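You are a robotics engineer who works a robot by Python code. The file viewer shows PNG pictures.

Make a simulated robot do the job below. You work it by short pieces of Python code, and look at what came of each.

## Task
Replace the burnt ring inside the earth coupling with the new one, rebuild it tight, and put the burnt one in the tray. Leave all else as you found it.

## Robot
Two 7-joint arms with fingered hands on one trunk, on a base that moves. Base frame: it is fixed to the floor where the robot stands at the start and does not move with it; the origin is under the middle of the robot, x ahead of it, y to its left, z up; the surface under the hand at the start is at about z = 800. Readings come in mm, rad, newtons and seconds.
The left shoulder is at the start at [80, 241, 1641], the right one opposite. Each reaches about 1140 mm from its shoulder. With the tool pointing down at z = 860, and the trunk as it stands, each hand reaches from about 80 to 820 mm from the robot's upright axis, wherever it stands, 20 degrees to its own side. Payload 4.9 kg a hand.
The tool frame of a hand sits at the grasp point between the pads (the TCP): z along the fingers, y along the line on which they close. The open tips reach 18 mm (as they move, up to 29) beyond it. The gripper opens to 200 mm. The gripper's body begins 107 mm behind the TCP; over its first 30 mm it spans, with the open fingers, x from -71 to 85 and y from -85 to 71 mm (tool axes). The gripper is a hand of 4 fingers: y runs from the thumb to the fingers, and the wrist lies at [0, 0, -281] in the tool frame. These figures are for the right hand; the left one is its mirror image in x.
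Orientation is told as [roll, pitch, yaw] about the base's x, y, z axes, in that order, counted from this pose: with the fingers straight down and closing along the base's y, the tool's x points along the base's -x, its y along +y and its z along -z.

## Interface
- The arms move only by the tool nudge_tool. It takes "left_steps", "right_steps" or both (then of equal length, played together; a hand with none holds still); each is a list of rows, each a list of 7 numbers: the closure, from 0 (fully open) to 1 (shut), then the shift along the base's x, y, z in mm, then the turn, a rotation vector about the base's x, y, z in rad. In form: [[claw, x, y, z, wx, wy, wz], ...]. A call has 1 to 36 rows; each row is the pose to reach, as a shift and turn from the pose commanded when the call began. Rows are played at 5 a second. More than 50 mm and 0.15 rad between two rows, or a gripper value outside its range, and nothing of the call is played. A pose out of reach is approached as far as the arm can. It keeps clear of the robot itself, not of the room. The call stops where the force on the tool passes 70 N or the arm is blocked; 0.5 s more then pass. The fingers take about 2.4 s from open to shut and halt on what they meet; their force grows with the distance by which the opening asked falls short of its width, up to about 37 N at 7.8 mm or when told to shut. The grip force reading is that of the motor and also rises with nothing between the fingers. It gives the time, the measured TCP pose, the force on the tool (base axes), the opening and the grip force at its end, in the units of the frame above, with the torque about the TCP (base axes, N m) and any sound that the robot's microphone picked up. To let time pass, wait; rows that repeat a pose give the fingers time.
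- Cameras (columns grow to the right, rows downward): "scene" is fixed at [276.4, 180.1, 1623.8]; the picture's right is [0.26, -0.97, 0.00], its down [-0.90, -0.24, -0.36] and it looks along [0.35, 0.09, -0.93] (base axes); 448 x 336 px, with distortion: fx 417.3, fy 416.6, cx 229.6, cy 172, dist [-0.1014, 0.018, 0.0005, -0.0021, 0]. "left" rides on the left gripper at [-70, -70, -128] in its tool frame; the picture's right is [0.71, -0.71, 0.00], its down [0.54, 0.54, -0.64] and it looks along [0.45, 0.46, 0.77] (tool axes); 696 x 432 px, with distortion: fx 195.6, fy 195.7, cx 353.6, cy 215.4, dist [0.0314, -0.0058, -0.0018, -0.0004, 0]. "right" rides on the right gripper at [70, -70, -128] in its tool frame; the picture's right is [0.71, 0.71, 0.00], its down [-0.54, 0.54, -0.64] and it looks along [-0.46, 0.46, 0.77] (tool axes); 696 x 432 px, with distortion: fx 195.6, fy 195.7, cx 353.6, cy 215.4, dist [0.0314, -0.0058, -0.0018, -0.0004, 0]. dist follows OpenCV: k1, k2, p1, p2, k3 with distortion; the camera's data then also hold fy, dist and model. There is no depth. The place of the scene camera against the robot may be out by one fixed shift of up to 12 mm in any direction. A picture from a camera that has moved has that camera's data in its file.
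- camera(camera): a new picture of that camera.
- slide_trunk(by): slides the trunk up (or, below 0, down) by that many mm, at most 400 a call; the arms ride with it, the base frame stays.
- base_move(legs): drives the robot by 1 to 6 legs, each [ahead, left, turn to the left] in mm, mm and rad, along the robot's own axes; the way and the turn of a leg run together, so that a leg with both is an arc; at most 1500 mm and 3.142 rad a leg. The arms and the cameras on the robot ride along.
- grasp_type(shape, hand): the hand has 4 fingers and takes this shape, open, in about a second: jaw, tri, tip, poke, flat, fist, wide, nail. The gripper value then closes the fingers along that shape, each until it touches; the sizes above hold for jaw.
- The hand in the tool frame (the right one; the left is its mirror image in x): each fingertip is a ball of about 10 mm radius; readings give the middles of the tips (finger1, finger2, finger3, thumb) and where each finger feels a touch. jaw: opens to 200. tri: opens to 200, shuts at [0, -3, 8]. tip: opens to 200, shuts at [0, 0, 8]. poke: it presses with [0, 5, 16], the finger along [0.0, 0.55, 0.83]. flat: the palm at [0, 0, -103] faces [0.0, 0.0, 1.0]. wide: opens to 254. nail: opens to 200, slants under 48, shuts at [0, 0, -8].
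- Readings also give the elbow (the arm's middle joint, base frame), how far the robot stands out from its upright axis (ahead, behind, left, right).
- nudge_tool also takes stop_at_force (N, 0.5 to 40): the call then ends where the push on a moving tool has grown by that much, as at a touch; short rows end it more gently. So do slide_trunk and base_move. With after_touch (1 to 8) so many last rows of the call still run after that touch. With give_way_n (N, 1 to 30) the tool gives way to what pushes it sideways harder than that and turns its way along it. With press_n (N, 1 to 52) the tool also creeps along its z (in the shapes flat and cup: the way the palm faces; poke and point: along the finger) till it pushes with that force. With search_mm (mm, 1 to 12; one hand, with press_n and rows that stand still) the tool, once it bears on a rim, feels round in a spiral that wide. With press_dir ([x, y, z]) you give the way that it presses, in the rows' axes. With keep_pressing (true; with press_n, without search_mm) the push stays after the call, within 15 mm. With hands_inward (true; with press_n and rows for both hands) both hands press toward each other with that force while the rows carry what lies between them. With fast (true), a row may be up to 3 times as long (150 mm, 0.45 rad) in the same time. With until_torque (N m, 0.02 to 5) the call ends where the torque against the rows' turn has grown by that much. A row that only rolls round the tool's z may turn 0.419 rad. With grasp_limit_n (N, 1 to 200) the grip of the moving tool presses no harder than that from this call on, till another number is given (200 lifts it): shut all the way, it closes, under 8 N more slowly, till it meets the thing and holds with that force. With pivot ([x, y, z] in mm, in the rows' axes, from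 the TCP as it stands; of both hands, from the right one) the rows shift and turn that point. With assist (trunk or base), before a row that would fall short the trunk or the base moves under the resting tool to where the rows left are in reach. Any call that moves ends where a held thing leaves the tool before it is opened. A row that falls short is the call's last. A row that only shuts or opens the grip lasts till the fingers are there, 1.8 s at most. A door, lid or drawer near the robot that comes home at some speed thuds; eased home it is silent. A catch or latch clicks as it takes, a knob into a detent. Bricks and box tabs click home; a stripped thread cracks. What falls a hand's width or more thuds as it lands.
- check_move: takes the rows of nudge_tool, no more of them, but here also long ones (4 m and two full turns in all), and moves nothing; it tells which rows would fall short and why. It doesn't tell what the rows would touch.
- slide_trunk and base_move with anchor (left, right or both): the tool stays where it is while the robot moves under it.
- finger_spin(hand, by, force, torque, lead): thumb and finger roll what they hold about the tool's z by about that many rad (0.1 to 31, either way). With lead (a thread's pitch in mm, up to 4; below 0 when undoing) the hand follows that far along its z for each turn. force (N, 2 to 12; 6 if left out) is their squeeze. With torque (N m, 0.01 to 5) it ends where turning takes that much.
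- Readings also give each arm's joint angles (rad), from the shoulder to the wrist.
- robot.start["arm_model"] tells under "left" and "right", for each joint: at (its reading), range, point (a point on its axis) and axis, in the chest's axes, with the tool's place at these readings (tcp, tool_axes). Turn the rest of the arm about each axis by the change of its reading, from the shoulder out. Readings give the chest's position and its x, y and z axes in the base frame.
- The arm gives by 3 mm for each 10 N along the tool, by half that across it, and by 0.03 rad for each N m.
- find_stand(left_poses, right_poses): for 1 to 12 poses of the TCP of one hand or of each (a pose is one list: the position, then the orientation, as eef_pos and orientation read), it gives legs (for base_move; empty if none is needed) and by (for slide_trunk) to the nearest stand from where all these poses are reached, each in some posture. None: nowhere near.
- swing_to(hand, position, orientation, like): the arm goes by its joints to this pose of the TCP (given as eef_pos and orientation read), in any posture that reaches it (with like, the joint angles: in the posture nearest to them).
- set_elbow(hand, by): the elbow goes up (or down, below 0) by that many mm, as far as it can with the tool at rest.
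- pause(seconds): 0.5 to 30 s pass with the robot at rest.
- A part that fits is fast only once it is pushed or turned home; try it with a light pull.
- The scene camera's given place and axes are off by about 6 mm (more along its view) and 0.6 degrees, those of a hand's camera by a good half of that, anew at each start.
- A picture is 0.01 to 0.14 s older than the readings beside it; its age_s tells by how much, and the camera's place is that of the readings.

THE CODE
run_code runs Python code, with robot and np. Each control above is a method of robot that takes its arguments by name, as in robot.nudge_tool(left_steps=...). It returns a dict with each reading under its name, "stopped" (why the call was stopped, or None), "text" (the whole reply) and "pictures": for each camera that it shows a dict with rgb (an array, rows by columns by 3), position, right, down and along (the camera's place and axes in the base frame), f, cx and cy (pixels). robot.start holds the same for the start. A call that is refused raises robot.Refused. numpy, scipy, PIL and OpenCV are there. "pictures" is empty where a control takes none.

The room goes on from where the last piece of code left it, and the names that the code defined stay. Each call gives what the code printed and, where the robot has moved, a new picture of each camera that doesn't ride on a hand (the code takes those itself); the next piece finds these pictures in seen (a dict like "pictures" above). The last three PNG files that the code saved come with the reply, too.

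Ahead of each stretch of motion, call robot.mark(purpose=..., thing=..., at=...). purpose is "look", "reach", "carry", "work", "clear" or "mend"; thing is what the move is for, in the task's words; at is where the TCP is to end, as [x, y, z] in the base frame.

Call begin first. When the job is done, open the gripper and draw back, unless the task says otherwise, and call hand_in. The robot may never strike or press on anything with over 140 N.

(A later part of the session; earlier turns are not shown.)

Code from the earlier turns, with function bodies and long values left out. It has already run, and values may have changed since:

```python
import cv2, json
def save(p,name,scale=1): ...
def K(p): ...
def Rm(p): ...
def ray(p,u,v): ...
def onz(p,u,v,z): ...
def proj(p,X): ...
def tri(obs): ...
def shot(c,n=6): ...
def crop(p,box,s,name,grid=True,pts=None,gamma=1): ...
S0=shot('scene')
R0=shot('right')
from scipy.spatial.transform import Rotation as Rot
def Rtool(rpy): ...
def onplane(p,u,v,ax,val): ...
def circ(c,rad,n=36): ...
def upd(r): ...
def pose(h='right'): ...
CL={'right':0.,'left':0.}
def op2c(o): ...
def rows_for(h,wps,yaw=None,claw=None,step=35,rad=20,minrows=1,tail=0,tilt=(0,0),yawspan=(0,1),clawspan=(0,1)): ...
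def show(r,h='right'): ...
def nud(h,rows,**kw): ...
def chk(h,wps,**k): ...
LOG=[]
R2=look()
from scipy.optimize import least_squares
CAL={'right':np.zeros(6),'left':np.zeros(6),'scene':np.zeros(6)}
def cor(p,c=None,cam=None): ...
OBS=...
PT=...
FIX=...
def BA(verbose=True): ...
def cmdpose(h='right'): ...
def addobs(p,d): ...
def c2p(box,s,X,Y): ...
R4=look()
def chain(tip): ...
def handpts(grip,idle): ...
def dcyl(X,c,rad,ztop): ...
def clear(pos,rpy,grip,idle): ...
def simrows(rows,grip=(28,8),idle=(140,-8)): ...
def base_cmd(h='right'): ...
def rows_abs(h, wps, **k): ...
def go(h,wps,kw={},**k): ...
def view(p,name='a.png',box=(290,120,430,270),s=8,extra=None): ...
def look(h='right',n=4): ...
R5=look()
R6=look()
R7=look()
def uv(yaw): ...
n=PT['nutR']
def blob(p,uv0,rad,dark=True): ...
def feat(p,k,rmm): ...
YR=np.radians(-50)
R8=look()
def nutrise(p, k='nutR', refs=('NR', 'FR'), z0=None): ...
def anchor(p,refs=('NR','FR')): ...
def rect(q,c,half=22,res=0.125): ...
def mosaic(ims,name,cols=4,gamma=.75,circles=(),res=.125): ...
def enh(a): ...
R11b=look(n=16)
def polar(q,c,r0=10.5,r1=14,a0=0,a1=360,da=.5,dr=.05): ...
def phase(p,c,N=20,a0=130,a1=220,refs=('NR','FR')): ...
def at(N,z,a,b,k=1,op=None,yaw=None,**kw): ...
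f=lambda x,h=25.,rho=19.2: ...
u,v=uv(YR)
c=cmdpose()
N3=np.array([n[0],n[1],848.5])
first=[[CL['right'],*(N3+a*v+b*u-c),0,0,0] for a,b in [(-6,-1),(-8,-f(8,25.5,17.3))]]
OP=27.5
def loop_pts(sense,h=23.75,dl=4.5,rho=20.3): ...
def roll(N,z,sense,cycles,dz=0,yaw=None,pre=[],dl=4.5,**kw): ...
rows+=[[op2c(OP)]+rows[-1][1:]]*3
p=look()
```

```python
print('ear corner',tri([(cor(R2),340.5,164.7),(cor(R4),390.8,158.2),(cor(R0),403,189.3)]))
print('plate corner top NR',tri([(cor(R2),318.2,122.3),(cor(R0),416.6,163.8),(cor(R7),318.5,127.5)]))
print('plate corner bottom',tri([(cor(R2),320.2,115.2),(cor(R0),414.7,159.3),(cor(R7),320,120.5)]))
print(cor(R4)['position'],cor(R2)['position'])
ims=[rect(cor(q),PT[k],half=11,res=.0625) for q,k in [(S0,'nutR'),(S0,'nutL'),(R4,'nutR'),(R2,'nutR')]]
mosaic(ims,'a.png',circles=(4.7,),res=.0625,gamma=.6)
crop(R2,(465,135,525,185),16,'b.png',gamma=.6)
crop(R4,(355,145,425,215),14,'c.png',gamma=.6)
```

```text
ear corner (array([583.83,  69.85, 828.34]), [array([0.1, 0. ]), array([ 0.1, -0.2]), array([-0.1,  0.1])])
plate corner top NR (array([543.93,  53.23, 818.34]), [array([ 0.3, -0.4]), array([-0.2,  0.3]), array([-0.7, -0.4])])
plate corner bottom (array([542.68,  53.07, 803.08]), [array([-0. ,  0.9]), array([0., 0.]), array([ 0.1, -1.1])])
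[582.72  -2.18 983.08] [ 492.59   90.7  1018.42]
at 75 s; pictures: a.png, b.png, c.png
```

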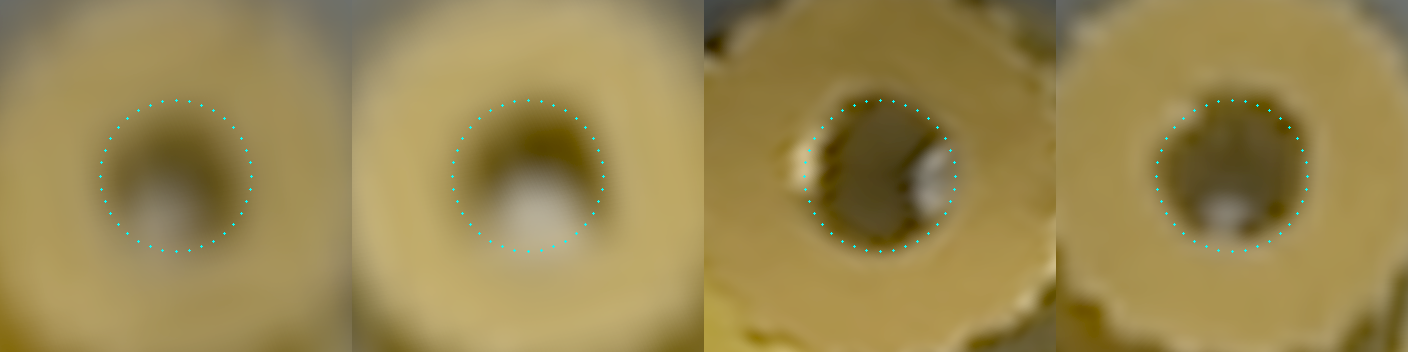

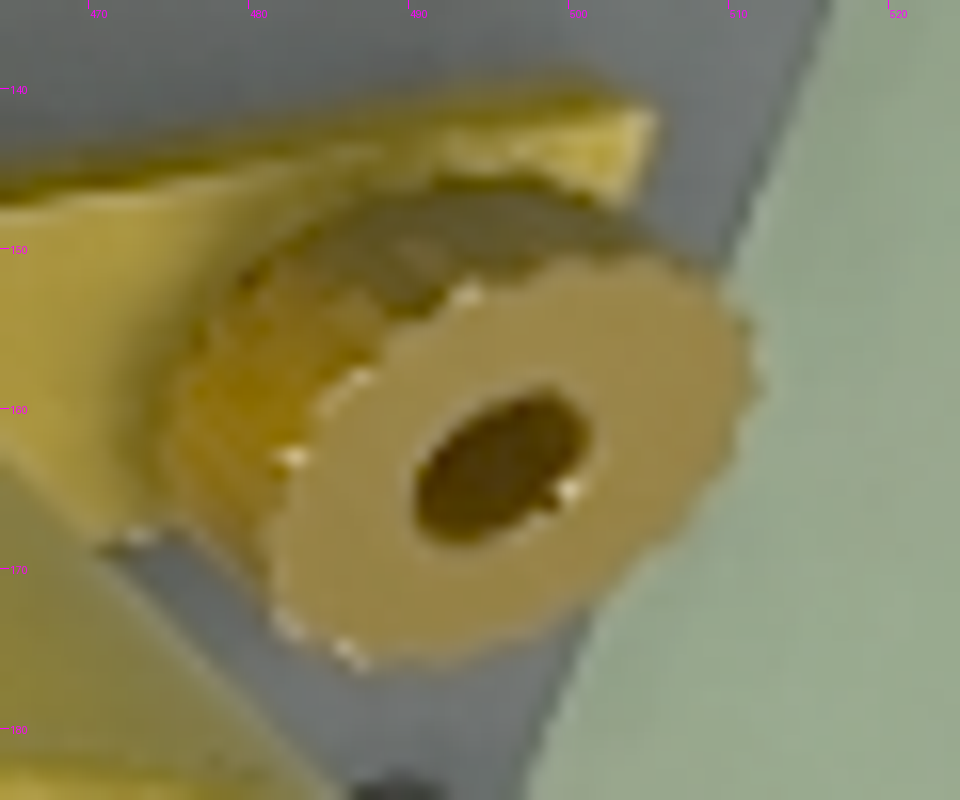

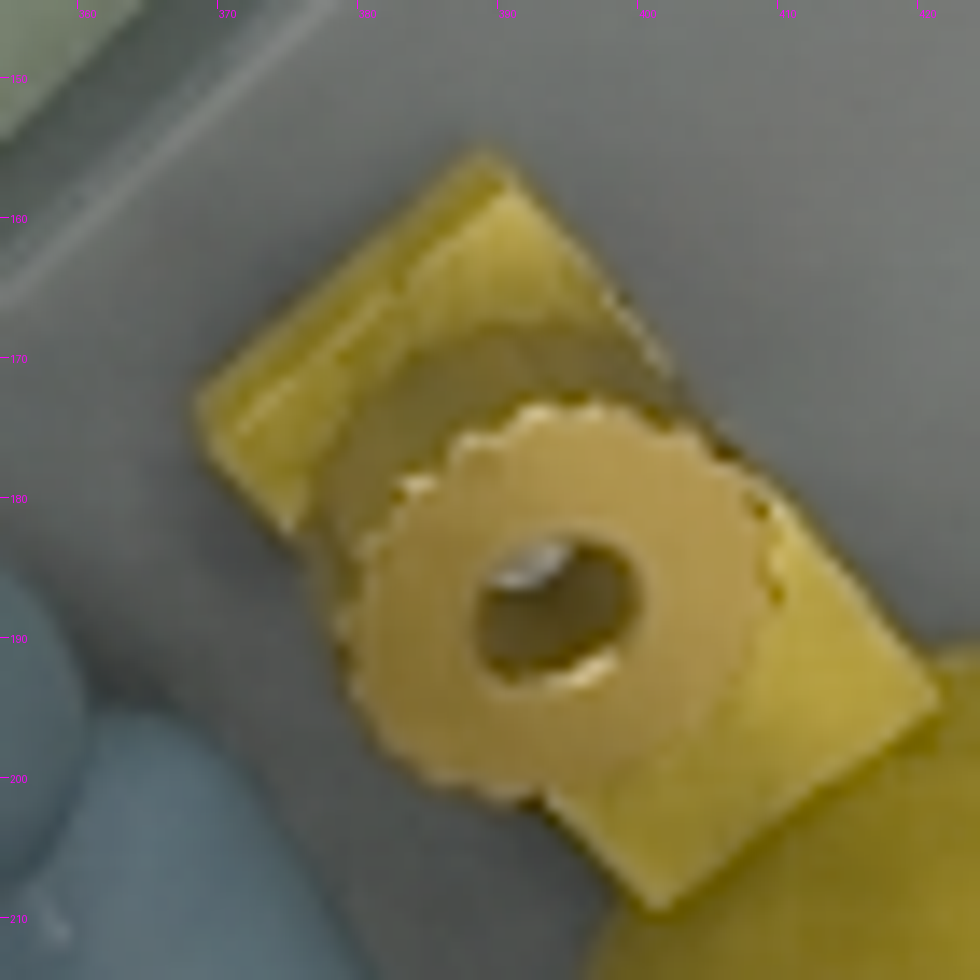

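```python
def nutrise(p,k='nutR',refs=('NR','FR'),z0=0):
    q=anchor(p,refs); X=np.array(PT[k],float)+[0,0,z0]
    uv0=proj(q,X)[0]; fn=blob(p,uv0,7*p['f']/((X-q['position'])@q['along']))
    s=least_squares(lambda x:proj(q,PT[k]+[0,0,x[0]])[0]-fn,[0.])
    return round(float(s.x[0]),2),s.fun.round(2)
hist=[]
for i in range(2):
    r=roll(n,849,+1,3)
    p=look(); h=nutrise(p,z0=2.4+i); hist.append(p); print(h)
    view(p,'ab'[i]+'.png',extra=circ(PT['nutR']+[0,0,h[0]],12.6,16))
    if h[0]<1.8+0.8*i or abs(h[1]).max()>.7: break
```

```text
t 82.3 stop: None pos [589.2, 90.1, 850.9] ori [-0.003, -0.002, -0.867] F [-0.7, 0.5, -0.3] M [0.0, 0.0, 0.01] open 26.8 ff 0.1
   tips [[146.2, -0.1, -14.0], [3.3, 19.7, 5.5], [-145.7, -1.0, -13.2], [-0.3, -23.1, 7.0]]
   extra {"right joints allow a turn about the tool's z of": [3.316, -3.142]}
(1.79, array([0.36, 0.01]))
at 82 s; pictures: scene, a.png
```

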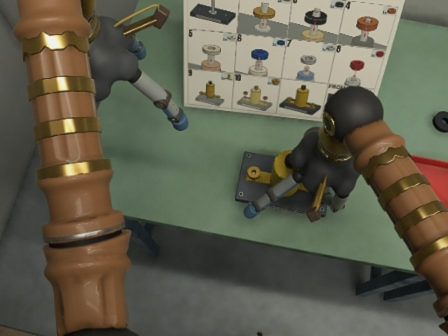

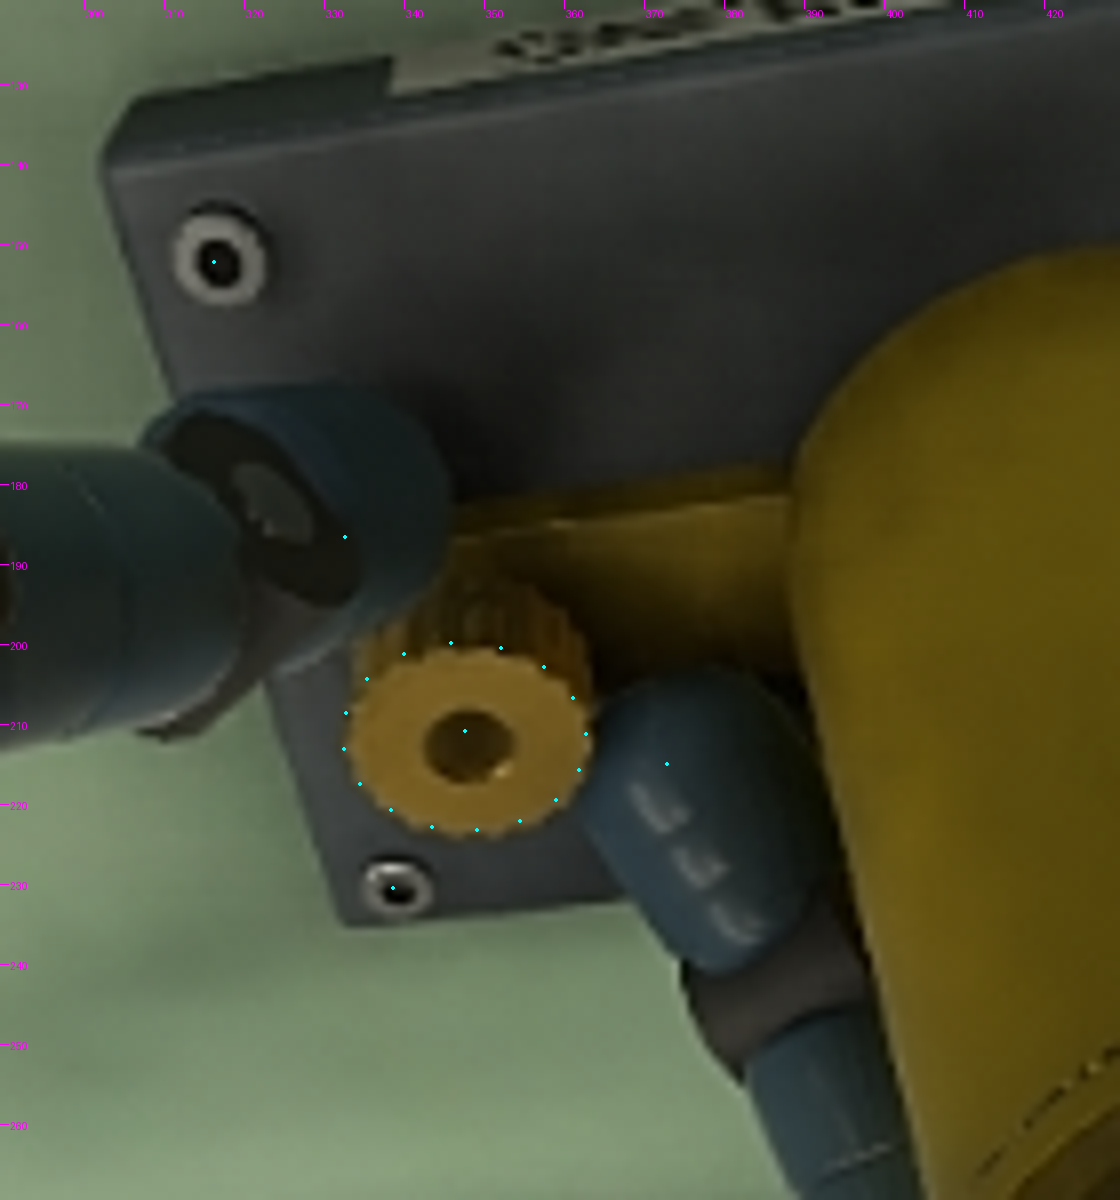

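```python
def edgefit(q,c,r0,w=2.0,angs=None,ch=0,sign=-1,iters=3,fixr=False):
    # fit a circle's centre and radius in the plane z=c[2] to the steepest radial edge
    c=np.array(c,float).copy(); r=r0
    img=q['rgb'].astype(np.float32); g=img[...,ch] if isinstance(ch,int) else img@np.array(ch,np.float32)
    A=np.radians(np.arange(0,360,2.) if angs is None else np.array(angs,float))
    for it in range(iters):
        Rr=np.arange(r-w,r+w,.1); AA,RR=np.meshgrid(A,Rr)
        X=np.c_[c[0]+(RR*np.cos(AA)).ravel(),c[1]+(RR*np.sin(AA)).ravel(),np.full(AA.size,c[2])]
        m=proj(q,X).reshape(*AA.shape,2).astype(np.float32)
        Pm=cv2.remap(g,m[...,0],m[...,1],cv2.INTER_CUBIC); D=np.gradient(cv2.GaussianBlur(Pm,(1,7),0),axis=0)
        D=np.abs(D) if sign==0 else np.clip(sign*D,0,None)
        Wt=np.clip(D-0.5*D.max(0),0,None); e=(Wt*RR).sum(0)/(Wt.sum(0)+1e-9); ok=(D.max(0)>.25*np.median(D.max(0)))&(Wt.sum(0)>0)
        fun=lambda x:(x[0]*np.cos(A)+x[1]*np.sin(A)+(r if fixr else x[2])-e)[ok]
        s=least_squares(fun,[0,0,r],loss='soft_l1',f_scale=.25)
        c[:2]+=s.x[:2]; r=r if fixr else s.x[2]
    return c,r,float(np.median(abs(s.fun)))
def nuth(p,k='nutR',refs=('NR','FR'),z0=0):
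    q=anchor(p,refs); c0=PT[k]+[0,0,z0]; out=[]
    for r0,sg,an in [(12.3,-1,np.r_[-40:25:2,130:215:2,260:320:2]),(4.6,1,None)]:
        c,rr,e=edgefit(q,c0,r0,1.8,an,0,sg)
        d=c-q['position']; t=((PT[k]-q['position'])[:2]@d[:2])/(d[:2]@d[:2]); X=q['position']+t*d
        out.append((round(float(X[2]-PT[k][2]),2),round(float(np.cross(np.r_[d[:2],0]/np.linalg.norm(d[:2]),np.r_[(X-PT[k])[:2],0])[2]),2),round(float(rr*t),2)))
    return out
for i,q in enumerate(LOG):
    if q.get('cam')=='right' and q['tcp'][2]<900 and abs(q['ori'][2]+.85)<.2: print(i,nuth(q))
```

```text
0 [(-0.19, -0.3, 12.34), (-0.09, -0.15, 4.7)]
1 [(-0.1, -0.13, 12.36), (-0.22, -0.09, 4.7)]
3 [(-0.05, -0.08, 12.42), (-0.08, -0.08, 4.79)]
4 [(-0.12, -0.41, 12.35), (-0.45, -0.31, 4.65)]
5 [(-0.36, -0.09, 12.43), (-0.46, -0.17, 4.73)]
6 [(-0.36, -0.07, 12.47), (-0.33, -0.07, 4.74)]
7 [(-0.02, 0.05, 12.44), (-0.25, -0.09, 4.75)]
8 [(0.29, -0.26, 12.4), (0.24, -0.17, 4.77)]
9 [(-0.06, -0.13, 12.43), (-0.35, -0.39, 4.67)]
10 [(-0.07, -0.14, 12.42), (-0.36, -0.39, 4.67)]
11 [(0.39, -0.07, 12.47), (0.37, -0.02, 4.78)]
12 [(0.08, -0.16, 12.46), (0.09, -0.12, 4.72)]
13 [(0.02, -0.29, 12.43), (0.08, -0.27, 4.74)]
14 [(0.21, -0.25, 12.36), (0.28, -0.37, 4.76)]
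15 [(0.52, -0.16, 12.36), (0.45, -0.16, 4.8)]
16 [(0.53, 0.09, 12.47), (0.29, 0.04, 4.75)]
17 [(0.22, -0.43, 12.38), (0.44, -0.22, 4.77)]
18 [(0.14, -0.4, 12.47), (0.3, -0.36, 4.69)]
19 [(-0.03, -0.35, 12.48), (0.07, -0.25, 4.78)]
20 [(0.38, -0.3, 12.46), (0.64, -0.14, 4.83)]
21 [(0.02, -0.47, 12.4), (-0.02, -0.36, 4.73)]
22 [(0.36, -0.21, 12.44), (0.18, -0.32, 4.69)]
23 [(0.64, -0.19, 12.51), (0.62, -0.17, 4.79)]
24 [(1.39, -0.14, 12.52), (1.47, -0.24, 4.77)]
25 [(1.83, -0.31, 12.4), (1.95, -0.25, 4.72)]
at 82 s; pictures: none, as the robot has not moved
```

```python
def loop_pts(sense,h=23.75,dl=4.5,rho=20.3):
    f=lambda x: h-np.sqrt(rho**2-x**2)+dl
    L=[(7.7,0.5),(7.3,f(7.3)),(2.3,f(2.3)),(-3,f(3)),(-5.5,2.5),(-12,-1),(-12.5,-f(12.5)),(-7.5,-f(7.5)),(-2.5,-f(2.5)),(2.5,-f(2.5)),(7.5,-f(7.5))]
    if sense<0: L=[L[0]]+L[1:][::-1]
    return L[1:]+L[:1]
last=1.9
for i in range(2):
    r=roll(n,849.5,+1,3,dl=5)
    p=look(); h=nuth(p,z0=last+.8); print(h)
    view(p,'ab'[i]+'.png',extra=circ(PT['nutR']+[0,0,h[0][0]],12.6,16))
    d=h[0][0]-last; last=h[0][0]
    if d<.3 or abs(h[0][1])>.7: break
```

```text
t 89.4 stop: None pos [589.0, 91.3, 848.9] ori [-0.003, -0.002, -0.867] F [-0.2, 0.4, 0.1] M [0.0, -0.01, -0.04] open 26.6 ff 0.1
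   tips [[146.2, -0.1, -14.0], [3.1, 19.4, 6.2], [-145.7, -1.0, -13.2], [-0.3, -23.1, 7.0]]
   extra {"right joints allow a turn about the tool's z of": [3.316, -3.142]}
[(2.83, -0.26, 12.48), (2.63, -0.2, 4.66)]
t 96.5 stop: None pos [589.4, 91.6, 849.1] ori [-0.003, -0.002, -0.867] F [-0.3, -0.4, 0.3] M [0.05, 0.02, -0.05] open 26.6 ff 0.1
   tips [[146.2, -0.1, -14.0], [2.8, 20.8, 5.5], [-145.7, -1.0, -13.2], [-0.3, -23.1, 7.0]]
   extra {"right joints allow a turn about the tool's z of": [3.316, -3.142]}
[(3.23, -0.12, 12.42), (3.19, -0.26, 4.72)]
at 96 s; pictures: scene, a.png, b.png
```

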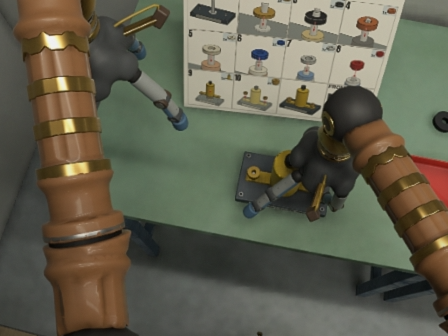

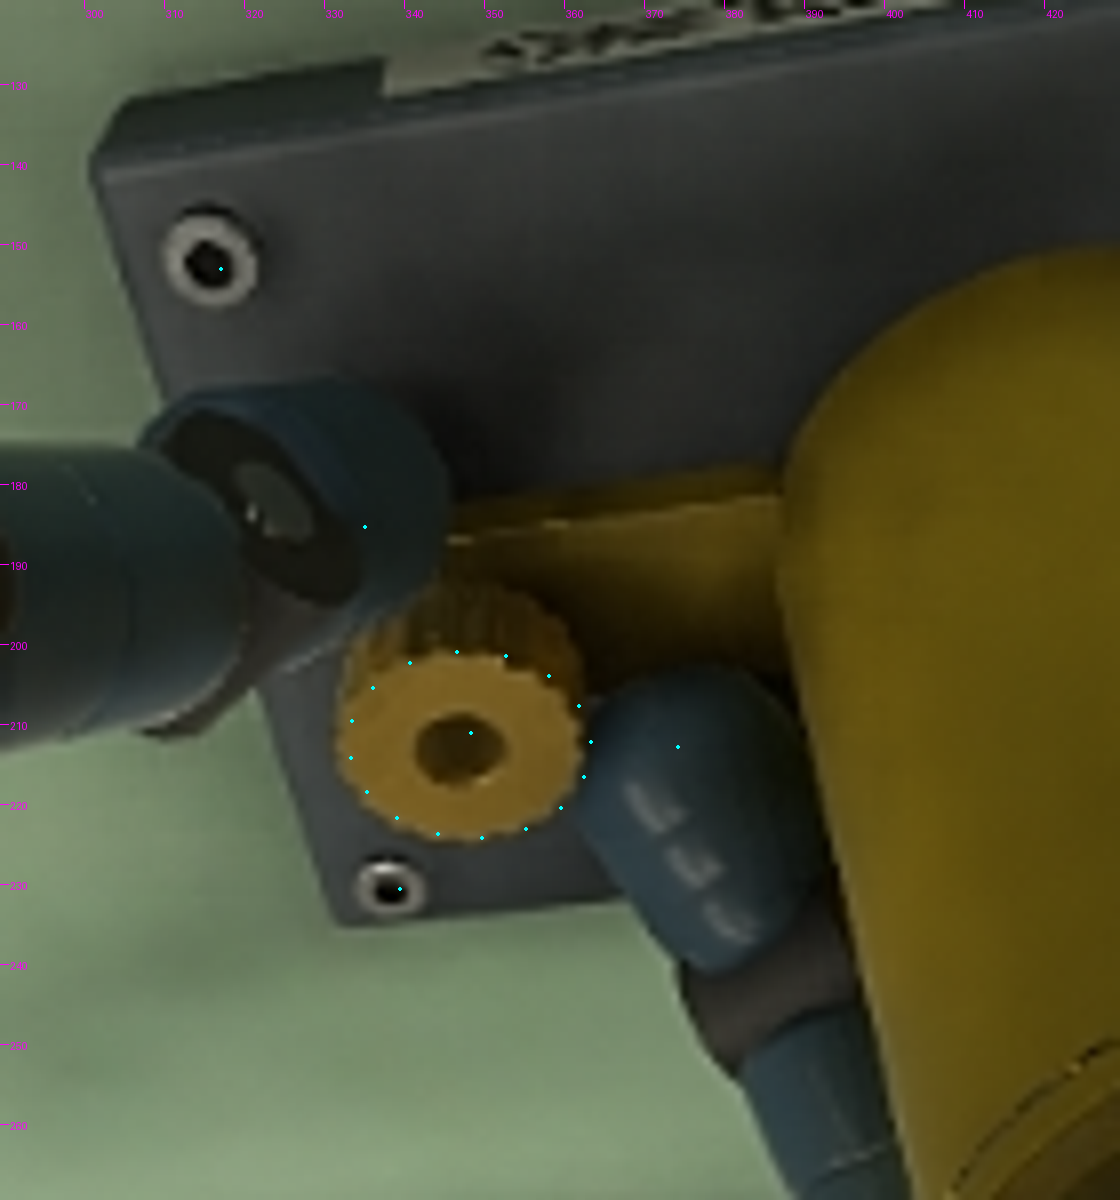

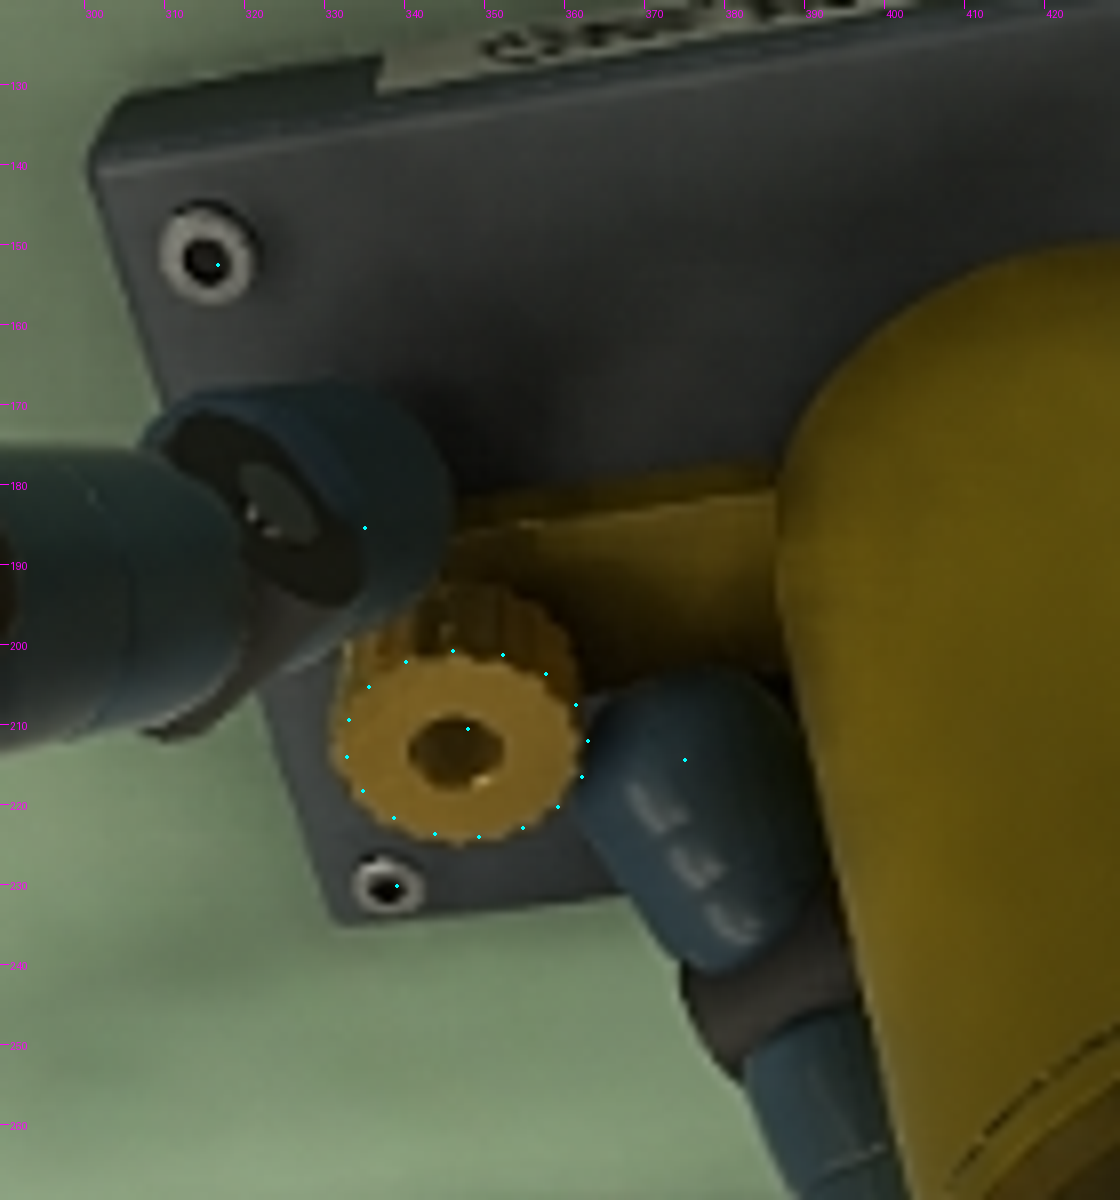

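```python
for i in range(2):
    r=roll(n,850+.5*i,+1,3 if i==0 else 2,dl=5)
    p=look(); h=nuth(p,z0=last+.7); print(h)
    view(p,'ab'[i]+'.png',extra=circ(PT['nutR']+[0,0,h[0][0]],12.6,16))
    d=h[0][0]-last; last=h[0][0]
    if d<.35 or abs(h[0][1])>.7: break
```

```text
t 103.6 stop: None pos [589.8, 90.5, 849.9] ori [-0.003, -0.002, -0.867] F [0.1, 0.0, 0.0] M [0.02, 0.0, -0.02] open 26.7 ff 0.1
   tips [[146.2, -0.1, -14.0], [2.3, 20.7, 6.3], [-145.7, -1.0, -13.2], [-0.3, -23.1, 7.0]]
   extra {"right joints allow a turn about the tool's z of": [3.316, -3.142]}
[(3.37, -0.12, 12.47), (3.15, -0.27, 4.7)]
at 104 s; pictures: scene, a.png
```

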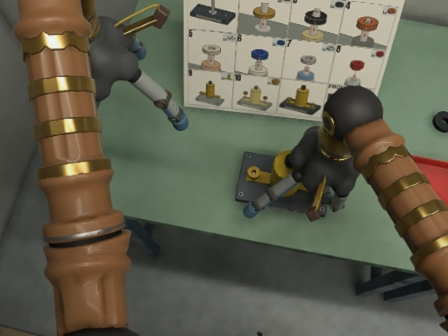

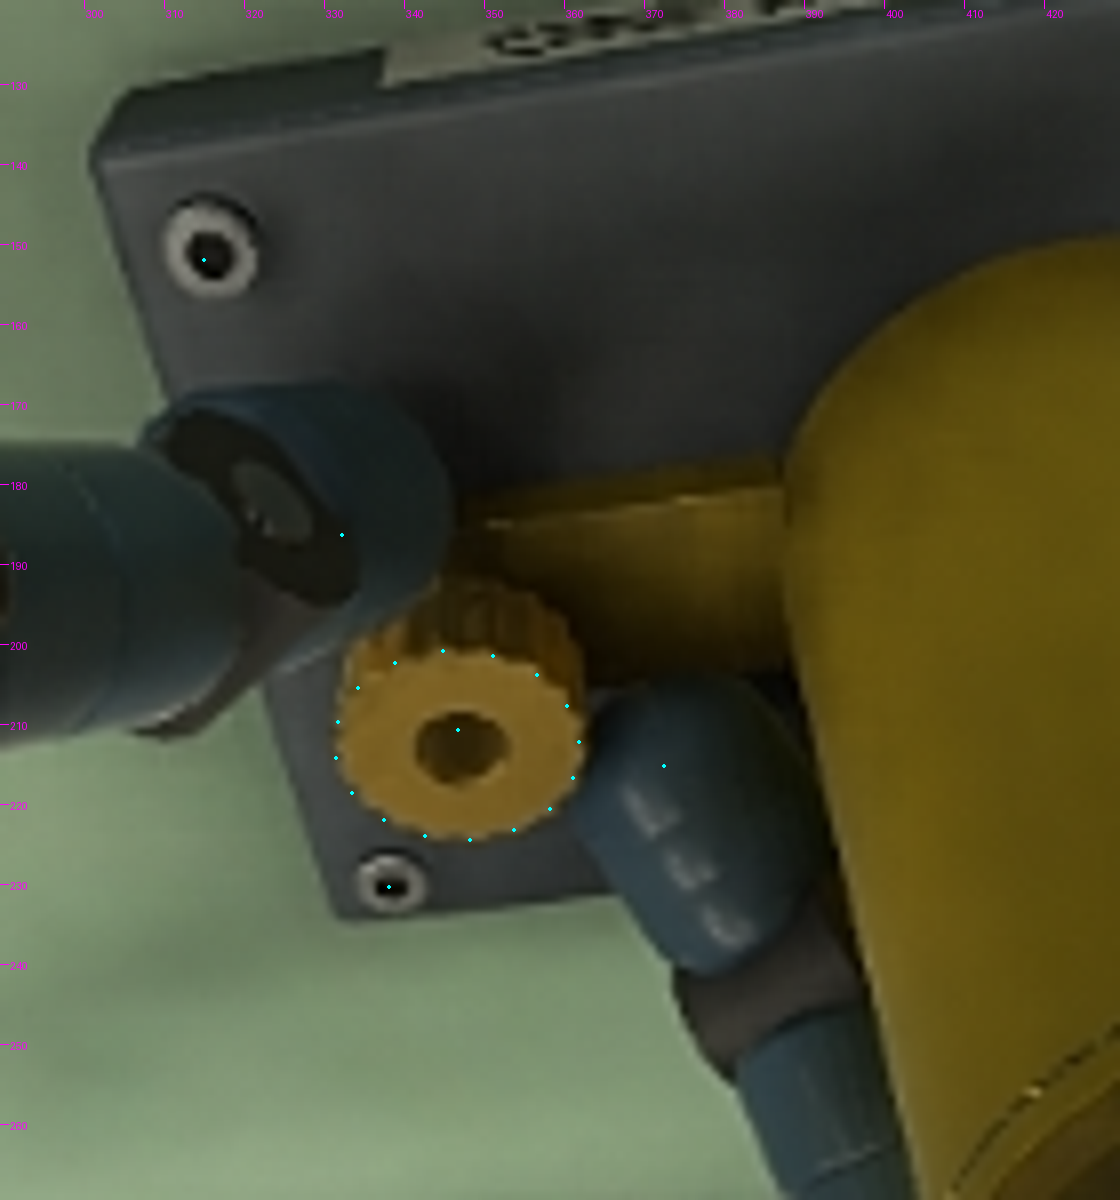

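```python
rows=at(n,851.5,0,0,k=2); rows+=[[op2c(16)]+rows[-1][1:]]*3
r=nud('right',rows,grasp_limit_n=12)
r=nud('right',[[CL['right'],0,0,z,0,0,0] for z in (1.5,3,5,8,12,16)],stop_at_force=4)
p=look(); view(p,'a.png')
```

```text
t 106.5 stop: None pos [595.6, 83.5, 851.0] ori [-0.001, 0.0, -0.867] F [-1.0, -0.1, -0.3] M [0.01, 0.02, 0.0] open 24.6 ff 11.8
   tips [[115.4, 0.5, 6.0], [0.5, 19.2, 6.5], [-119.9, -0.1, 3.8], [-0.5, -20.7, 6.7]]
   extra {'left_mean force': [-0.11, 0.0, -0.1], 'right_mean force': [-0.12, -0.2, -0.03], 'right_touch': [None, [-1.0, 12.8, 7.1], None, [1.3, -14.0, 6.9]], "right joints allow a turn about the tool's z of": [3.316, -3.142]}
t 108.6 stop: None pos [594.9, 85.0, 869.9] ori [-0.001, -0.002, -0.867] F [-0.7, -0.3, -1.1] M [0.01, 0.04, 0.0] open 24.9 ff 4.7
   tips [[117.5, -0.1, 4.7], [0.5, 19.2, 6.5], [-118.2, 0.0, 5.2], [-0.4, -21.2, 7.1]]
   extra {'right_touch': [None, [-1.6, 12.5, 7.3], None, [0.5, -12.7, 6.7]], "right joints allow a turn about the tool's z of": [3.316, -3.142]}
at 109 s; pictures: scene, a.png
```

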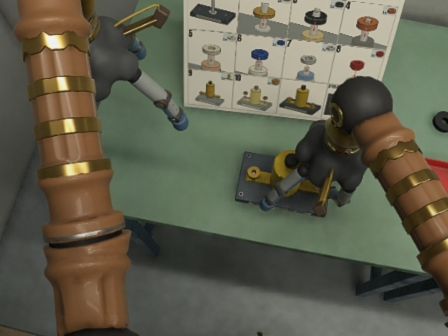

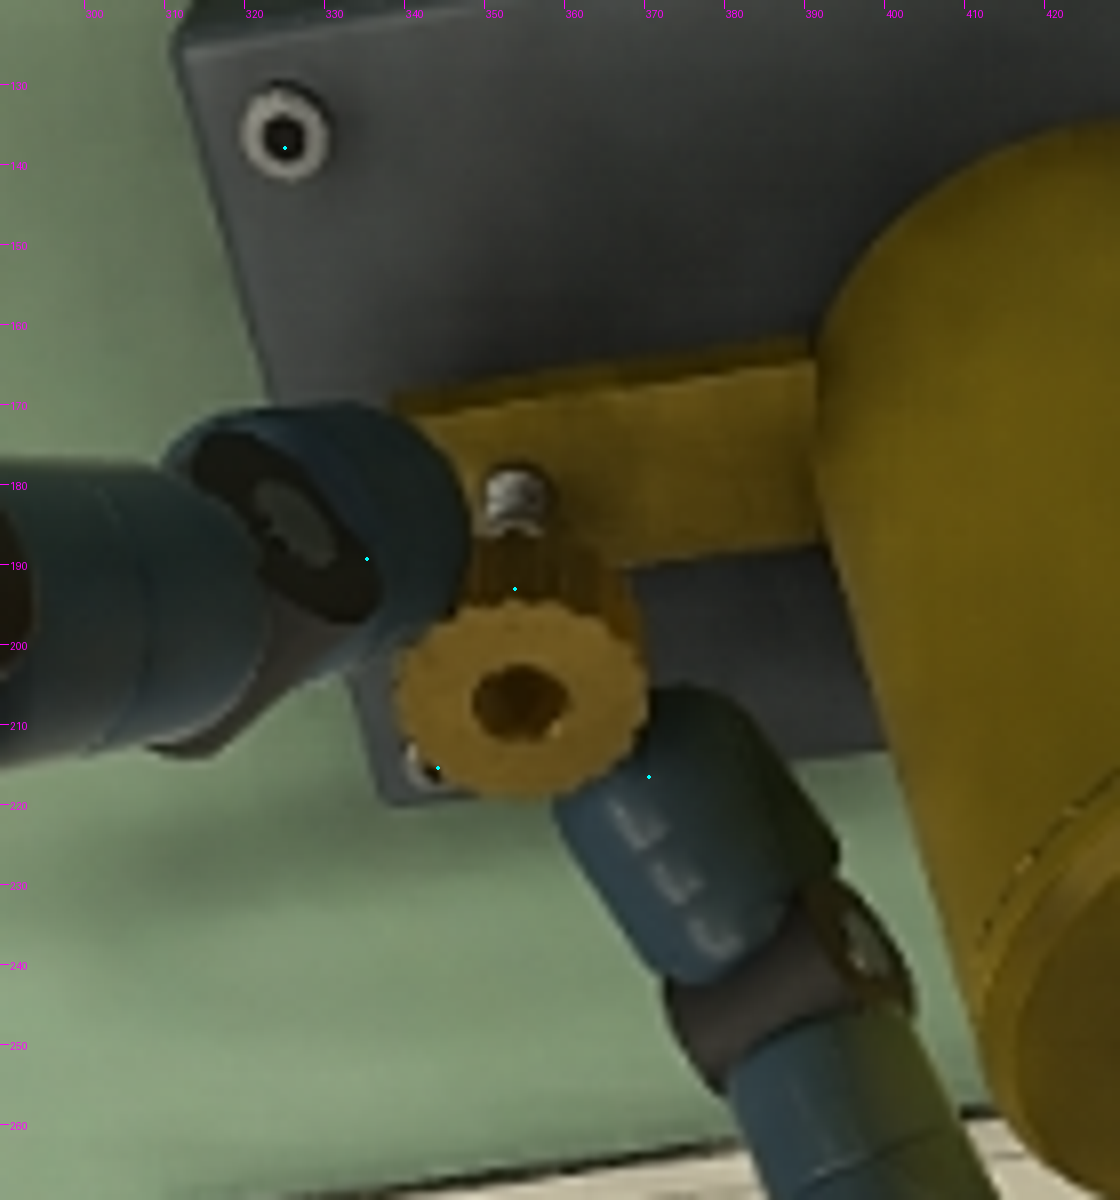

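```python
HELD_R=p
YP=np.radians(-25)
robot.mark(purpose="carry",thing="right knurled nut of the coupling",at=[512,8,823])
rows=rows_abs('right',[[590,60,885],[512,8,870],[512,8,833]],yaw=YP,step=22,yawspan=(.25,.8))
print(simrows(rows,(21,7),(117,5)).round(0))
r=nud('right',rows)
r=nud('right',[[CL['right'],0,0,-z,0,0,0] for z in np.arange(2,17,2)],stop_at_force=2.5)
p=look(); view(p,'a.png')
```

```text
[17. 24. 25. 24. 32. 47. 58. 59. 59.]
t 110.9 stop: None pos [512.4, 6.9, 834.0] ori [-0.001, 0.003, -0.439] F [0.0, -0.3, -0.5] M [0.0, 0.01, 0.02] open 23.3 ff 5.7
   tips [[116.1, -0.7, 5.8], [0.5, 19.2, 6.5], [-115.2, -0.8, 5.6], [0.3, -20.2, 7.0]]
   extra {'right_touch': [None, [-0.8, 13.0, 7.0], None, [0.4, -13.5, 7.1]], "right joints allow a turn about the tool's z of": [3.491, -2.443]}
t 113.3 stop: stopped in row 8 (right hand): the force on the tool changed by as much as was asked; the commanded pose now lies on the row's line, as far along as the tool got pos [512.3, 5.6, 819.6] ori [-0.001, 0.003, -0.439] F [0.5, 0.1, 1.5] M [-0.01, 0.01, -0.01] open 24.5 ff 6.9
   tips [[116.1, -0.7, 5.8], [1.2, 19.9, 6.9], [-117.5, 0.0, 5.8], [0.3, -20.2, 7.0]]
   extra {'right_touch': [None, [0.0, 12.7, 6.8], None, [0.9, -13.1, 6.6]], "right joints allow a turn about the tool's z of": [3.665, -2.443], 'stopped in row 8 (right hand)': "the force on the tool changed by as much as was asked; the commanded pose now lies on the row's line, as far along as the tool got"}
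at 113 s; pictures: scene, a.png
```

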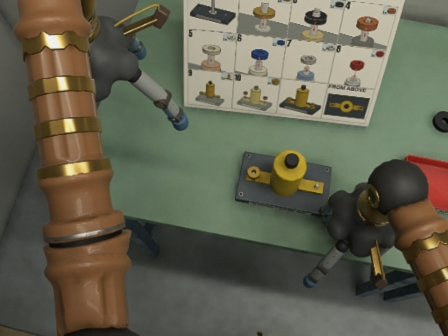

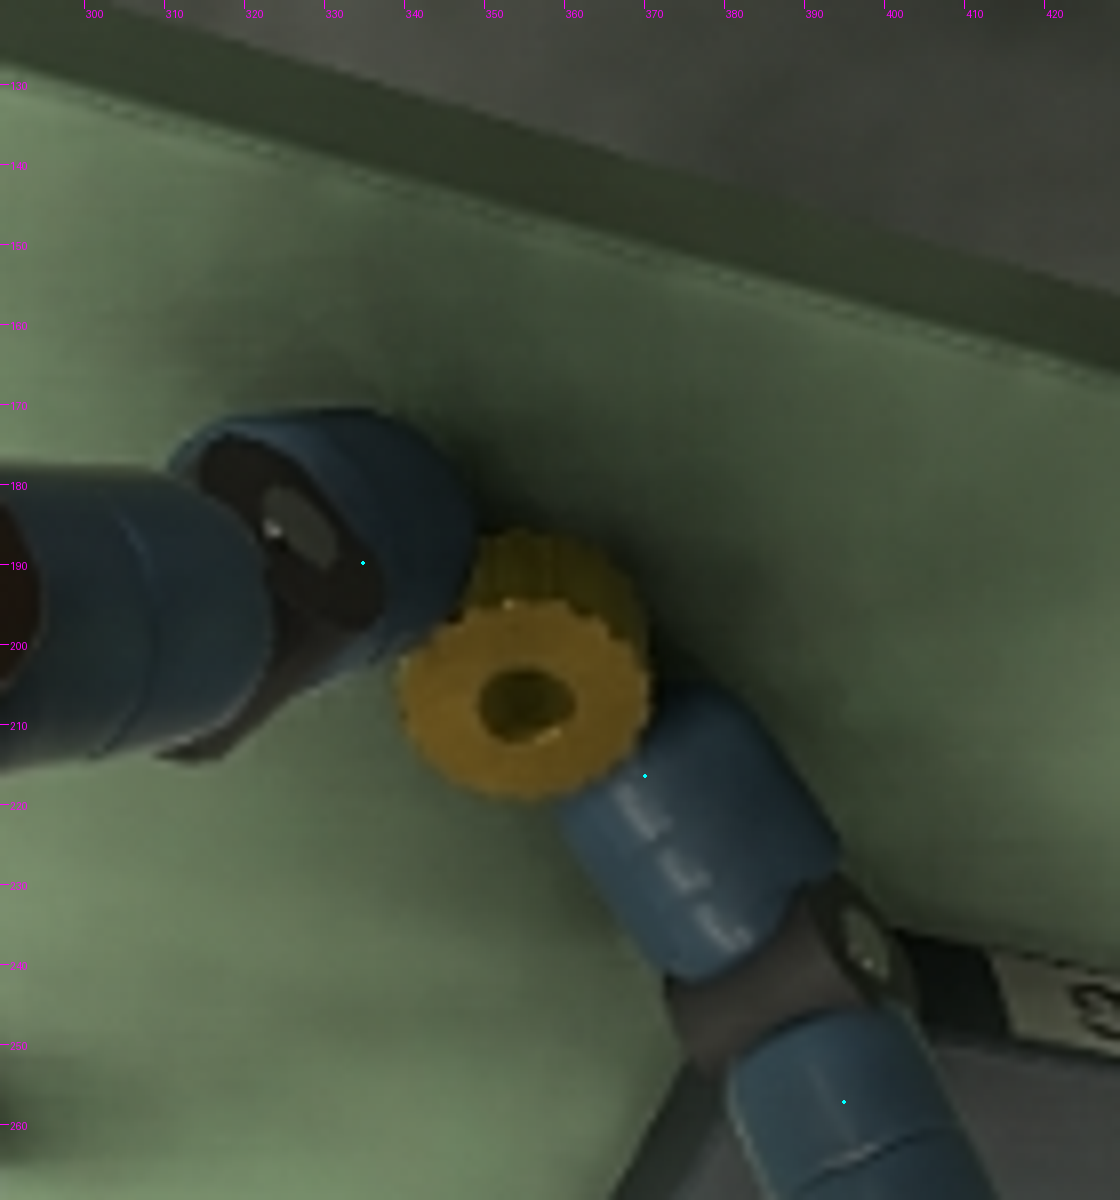

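```python
PARK={'nutR':(pose()[0].copy(),YP)}
robot.mark(purpose="clear",thing="right knurled nut of the coupling",at=[512,6,860])
r=nud('right',[[op2c(38),0,0,0.5,0,0,0]]*2)
nl=PT['nutL']
robot.mark(purpose="reach",thing="left knurled nut of the coupling",at=[586,216,849])
YS=np.radians(-53)
rows=rows_abs('right',[[512,6,880],[530,70,978],[nl[0],nl[1]+4,978],[nl[0],nl[1],880]],yaw=YS,step=35,rad=35,yawspan=(.15,.6))
print(simrows(rows,(29,8),(146,-13)).round(0))
r=nud('right',rows)
p=look(); view(p,'a.png',box=(230,90,430,270),s=6,extra=circ(PT['nutL'],12.6,16))
print([(k,(lambda a:(a[0]-a[1]).round(2))(feat(p,k,3.6))) for k in ['NL','FL']])
```

```text
t 115.0 stop: None pos [512.1, 6.1, 820.0] ori [-0.001, 0.003, -0.439] F [-0.9, 0.0, -0.5] M [0.01, -0.01, -0.01] open 37.9 ff 0.1
   tips [[144.0, 0.8, -11.3], [-0.6, 28.0, 7.9], [-146.4, 0.4, -12.4], [0.6, -28.0, 8.9]]
   extra {"right joints allow a turn about the tool's z of": [3.665, -2.443]}
[56. 56. 51. 47. 46. 46. 34. 17. 16. 29. 31. 19. 12. 12. 11.]
t 118.5 stop: None pos [586.0, 217.4, 879.5] ori [0.001, -0.004, -0.922] F [0.1, -0.7, 0.0] M [0.0, 0.0, 0.04] open 38.0 ff 0.1
   tips [[146.4, -0.3, -12.5], [-0.6, 28.0, 7.9], [-146.4, 0.4, -12.4], [0.6, -28.0, 8.9]]
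   extra {"right joints allow a turn about the tool's z of": [2.967, -3.316]}
[('NL', array([-0.04, -1.18])), ('FL', array([-0.3 , -0.38]))]
at 118 s; pictures: scene, a.png
```

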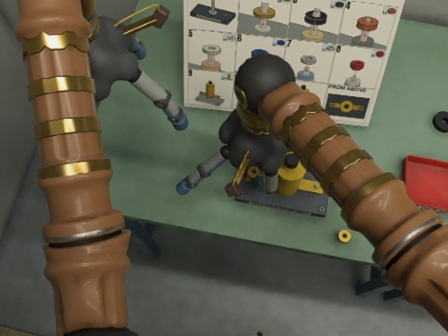

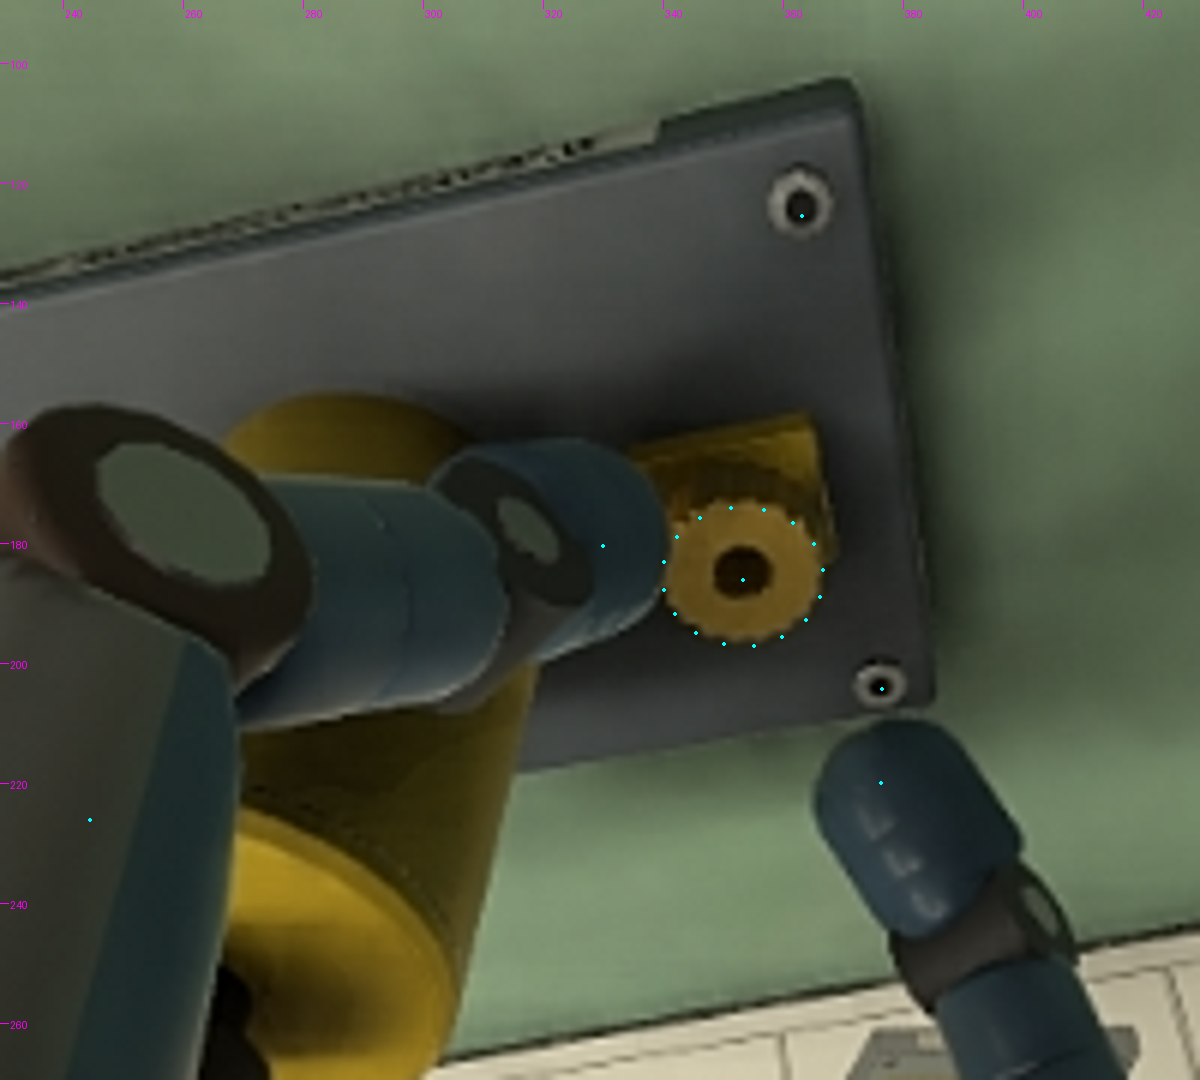

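```python
R12=p
def autoobs(p,keys):
    for k in keys:
        if k.startswith('nut'):
            c,rr,e=edgefit(cor(p),onz(cor(p),*feat(p,k,7)[0],PT[k][2]),4.7,1.6,None,0,1); OBS.append((p,k,proj(cor(p),c)[0]))
        else: OBS.append((p,k,feat(p,k,3.6)[0]))
autoobs(R12,['NL','FL','nutL'])
for q in [R5,R6,R7,R8]: autoobs(q,['NR','FR','nutR'])
for q in [R11b,LOG[17],LOG[20],LOG[25]]: autoobs(q,['NR','FR'])
autoobs(HELD_R,['NR'])
TOOLC=[(R6,'nutR',(1.55,-0.3)),(R7,'nutR',(1.6,0.05)),(R8,'nutR',(0.6,-5.05))]
def BA(verbose=False):
    names=list(PT); views=list({id(p):p for p,_,_ in OBS if p['cam']!='scene'}.values()); vi={id(p):i for i,p in enumerate(views)}
    nP=3*len(names)
    def res(x,det=False):
        cal={'right':x[:6],'scene':x[6:12],'left':x[12:18]}; X=dict(zip(names,x[18:18+nP].reshape(-1,3))); V=x[18+nP:].reshape(-1,6)
        e=[];d=[];cache={}
        def cam(p):
            if id(p) not in cache:
                q=cor(p,cal[p['cam']])
                if id(p) in vi:
                    w=V[vi[id(p)]]; Rv=Rot.from_rotvec(w[3:]).as_matrix()
                    q['position']=p['tcp']+w[:3]+Rv@(q['position']-p['tcp']); q['right'],q['down'],q['along']=Rm(q)@Rv.T
                cache[id(p)]=q
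            return cache[id(p)]
        for p,k,uv_ in OBS:
            er=proj(cam(p),X[k])[0]-uv_; e+=list(er/(1.0 if k=='knob' else 0.3)); d.append((p['cam'],k,er.round(1)))
        for p,Xw,uv_,sg in FIX: e+=list((proj(cam(p),Xw)[0]-uv_)/sg)
        for p,k,xy in TOOLC:
            w=V[vi[id(p)]]; t=(X[k]-p['tcp']-w[:3])@Rtool(p['ori']); e+=[(t[0]-xy[0])/1.0,(t[1]-xy[1])/.4]; d.append(('tool',t.round(1),xy))
        e+=list(x[:3]/2)+list(x[3:6]/.004)+list(x[6:9]/8)+list(x[9:12]/.008)+list(x[12:15]/2)+list(x[15:18]/.004)
        e+=list((V/[.5,.5,.5,.0015,.0015,.0015]).ravel())
        z=np.array([X[k][2] for k in ['NR','FR','NL','FL']]); e+=list((z-z.mean())/.2)
        c=np.mean([X[k] for k in ['NR','FR','NL','FL']],0)
        e+=list(((X['nutR']+X['nutL'])/2-c)[:2]/.3)+[(X['nutR'][2]-X['nutL'][2])/.3]+list((X['knob']-c)[:2]/.7)
        e+=list((X['NR']+X['FL']-X['NL']-X['FR'])[:2]/.2)
        return d if det else np.array(e)
    x0=np.r_[CAL['right'],CAL['scene'],CAL['left'],np.array([PT[k] for k in names],float).ravel(),np.zeros(6*len(views))]
    sc=[1,1,1,.003,.003,.003]
    s=least_squares(res,x0,x_scale=np.r_[sc*3,np.ones(nP),sc*len(views)],max_nfev=12)
    CAL['right'],CAL['scene'],CAL['left']=s.x[:6],s.x[6:12],s.x[12:18]
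    sd=np.sqrt(np.diag(np.linalg.inv(s.jac.T@s.jac)))
    for i,k in enumerate(names): PT[k]=s.x[18+3*i:21+3*i]; print(k,PT[k],sd[18+3*i:21+3*i])
    for k in CAL: print(k,CAL[k][:3],np.degrees(CAL[k][3:]))
    print('cost',s.cost,[d for d in res(s.x,True) if d[0]=='tool' or (verbose or abs(d[2]).max()>.5)])
import time; t0=time.time(); BA(); print(time.time()-t0)
```

```text
NR [552.09  63.51 823.88] [0.44 0.41 1.65]
FR [639.35  69.53 824.01] [0.44 0.38 1.66]
NL [540.45 230.57 823.87] [0.57 0.6  1.66]
FL [627.62 236.68 823.99] [0.57 0.59 1.67]
nutR [594.54  84.34 846.81] [0.34 0.35 1.63]
nutL [585.34 215.69 846.74] [0.54 0.55 1.64]
knob [589.51 150.17 943.08] [0.7  0.64 1.72]
right [-0.84 -1.03  3.57] [ 0.18 -0.01 -0.2 ]
left [0. 0. 0.] [-0. -0. -0.]
scene [-0.6  -0.6  -6.49] [-0.07  0.09  0.06]
cost 26.926823302002024 [('right', 'knob', array([-0.9,  0.1])), ('tool', array([ 1.2, -0.4,  1.7]), (1.55, -0.3)), ('tool', array([0.8, 0.3, 0.6]), (1.6, 0.05)), ('tool', array([ 2. , -5.1,  1.5]), (0.6, -5.05))]
6.762305498123169
at 118 s; pictures: none, as the robot has not moved
```

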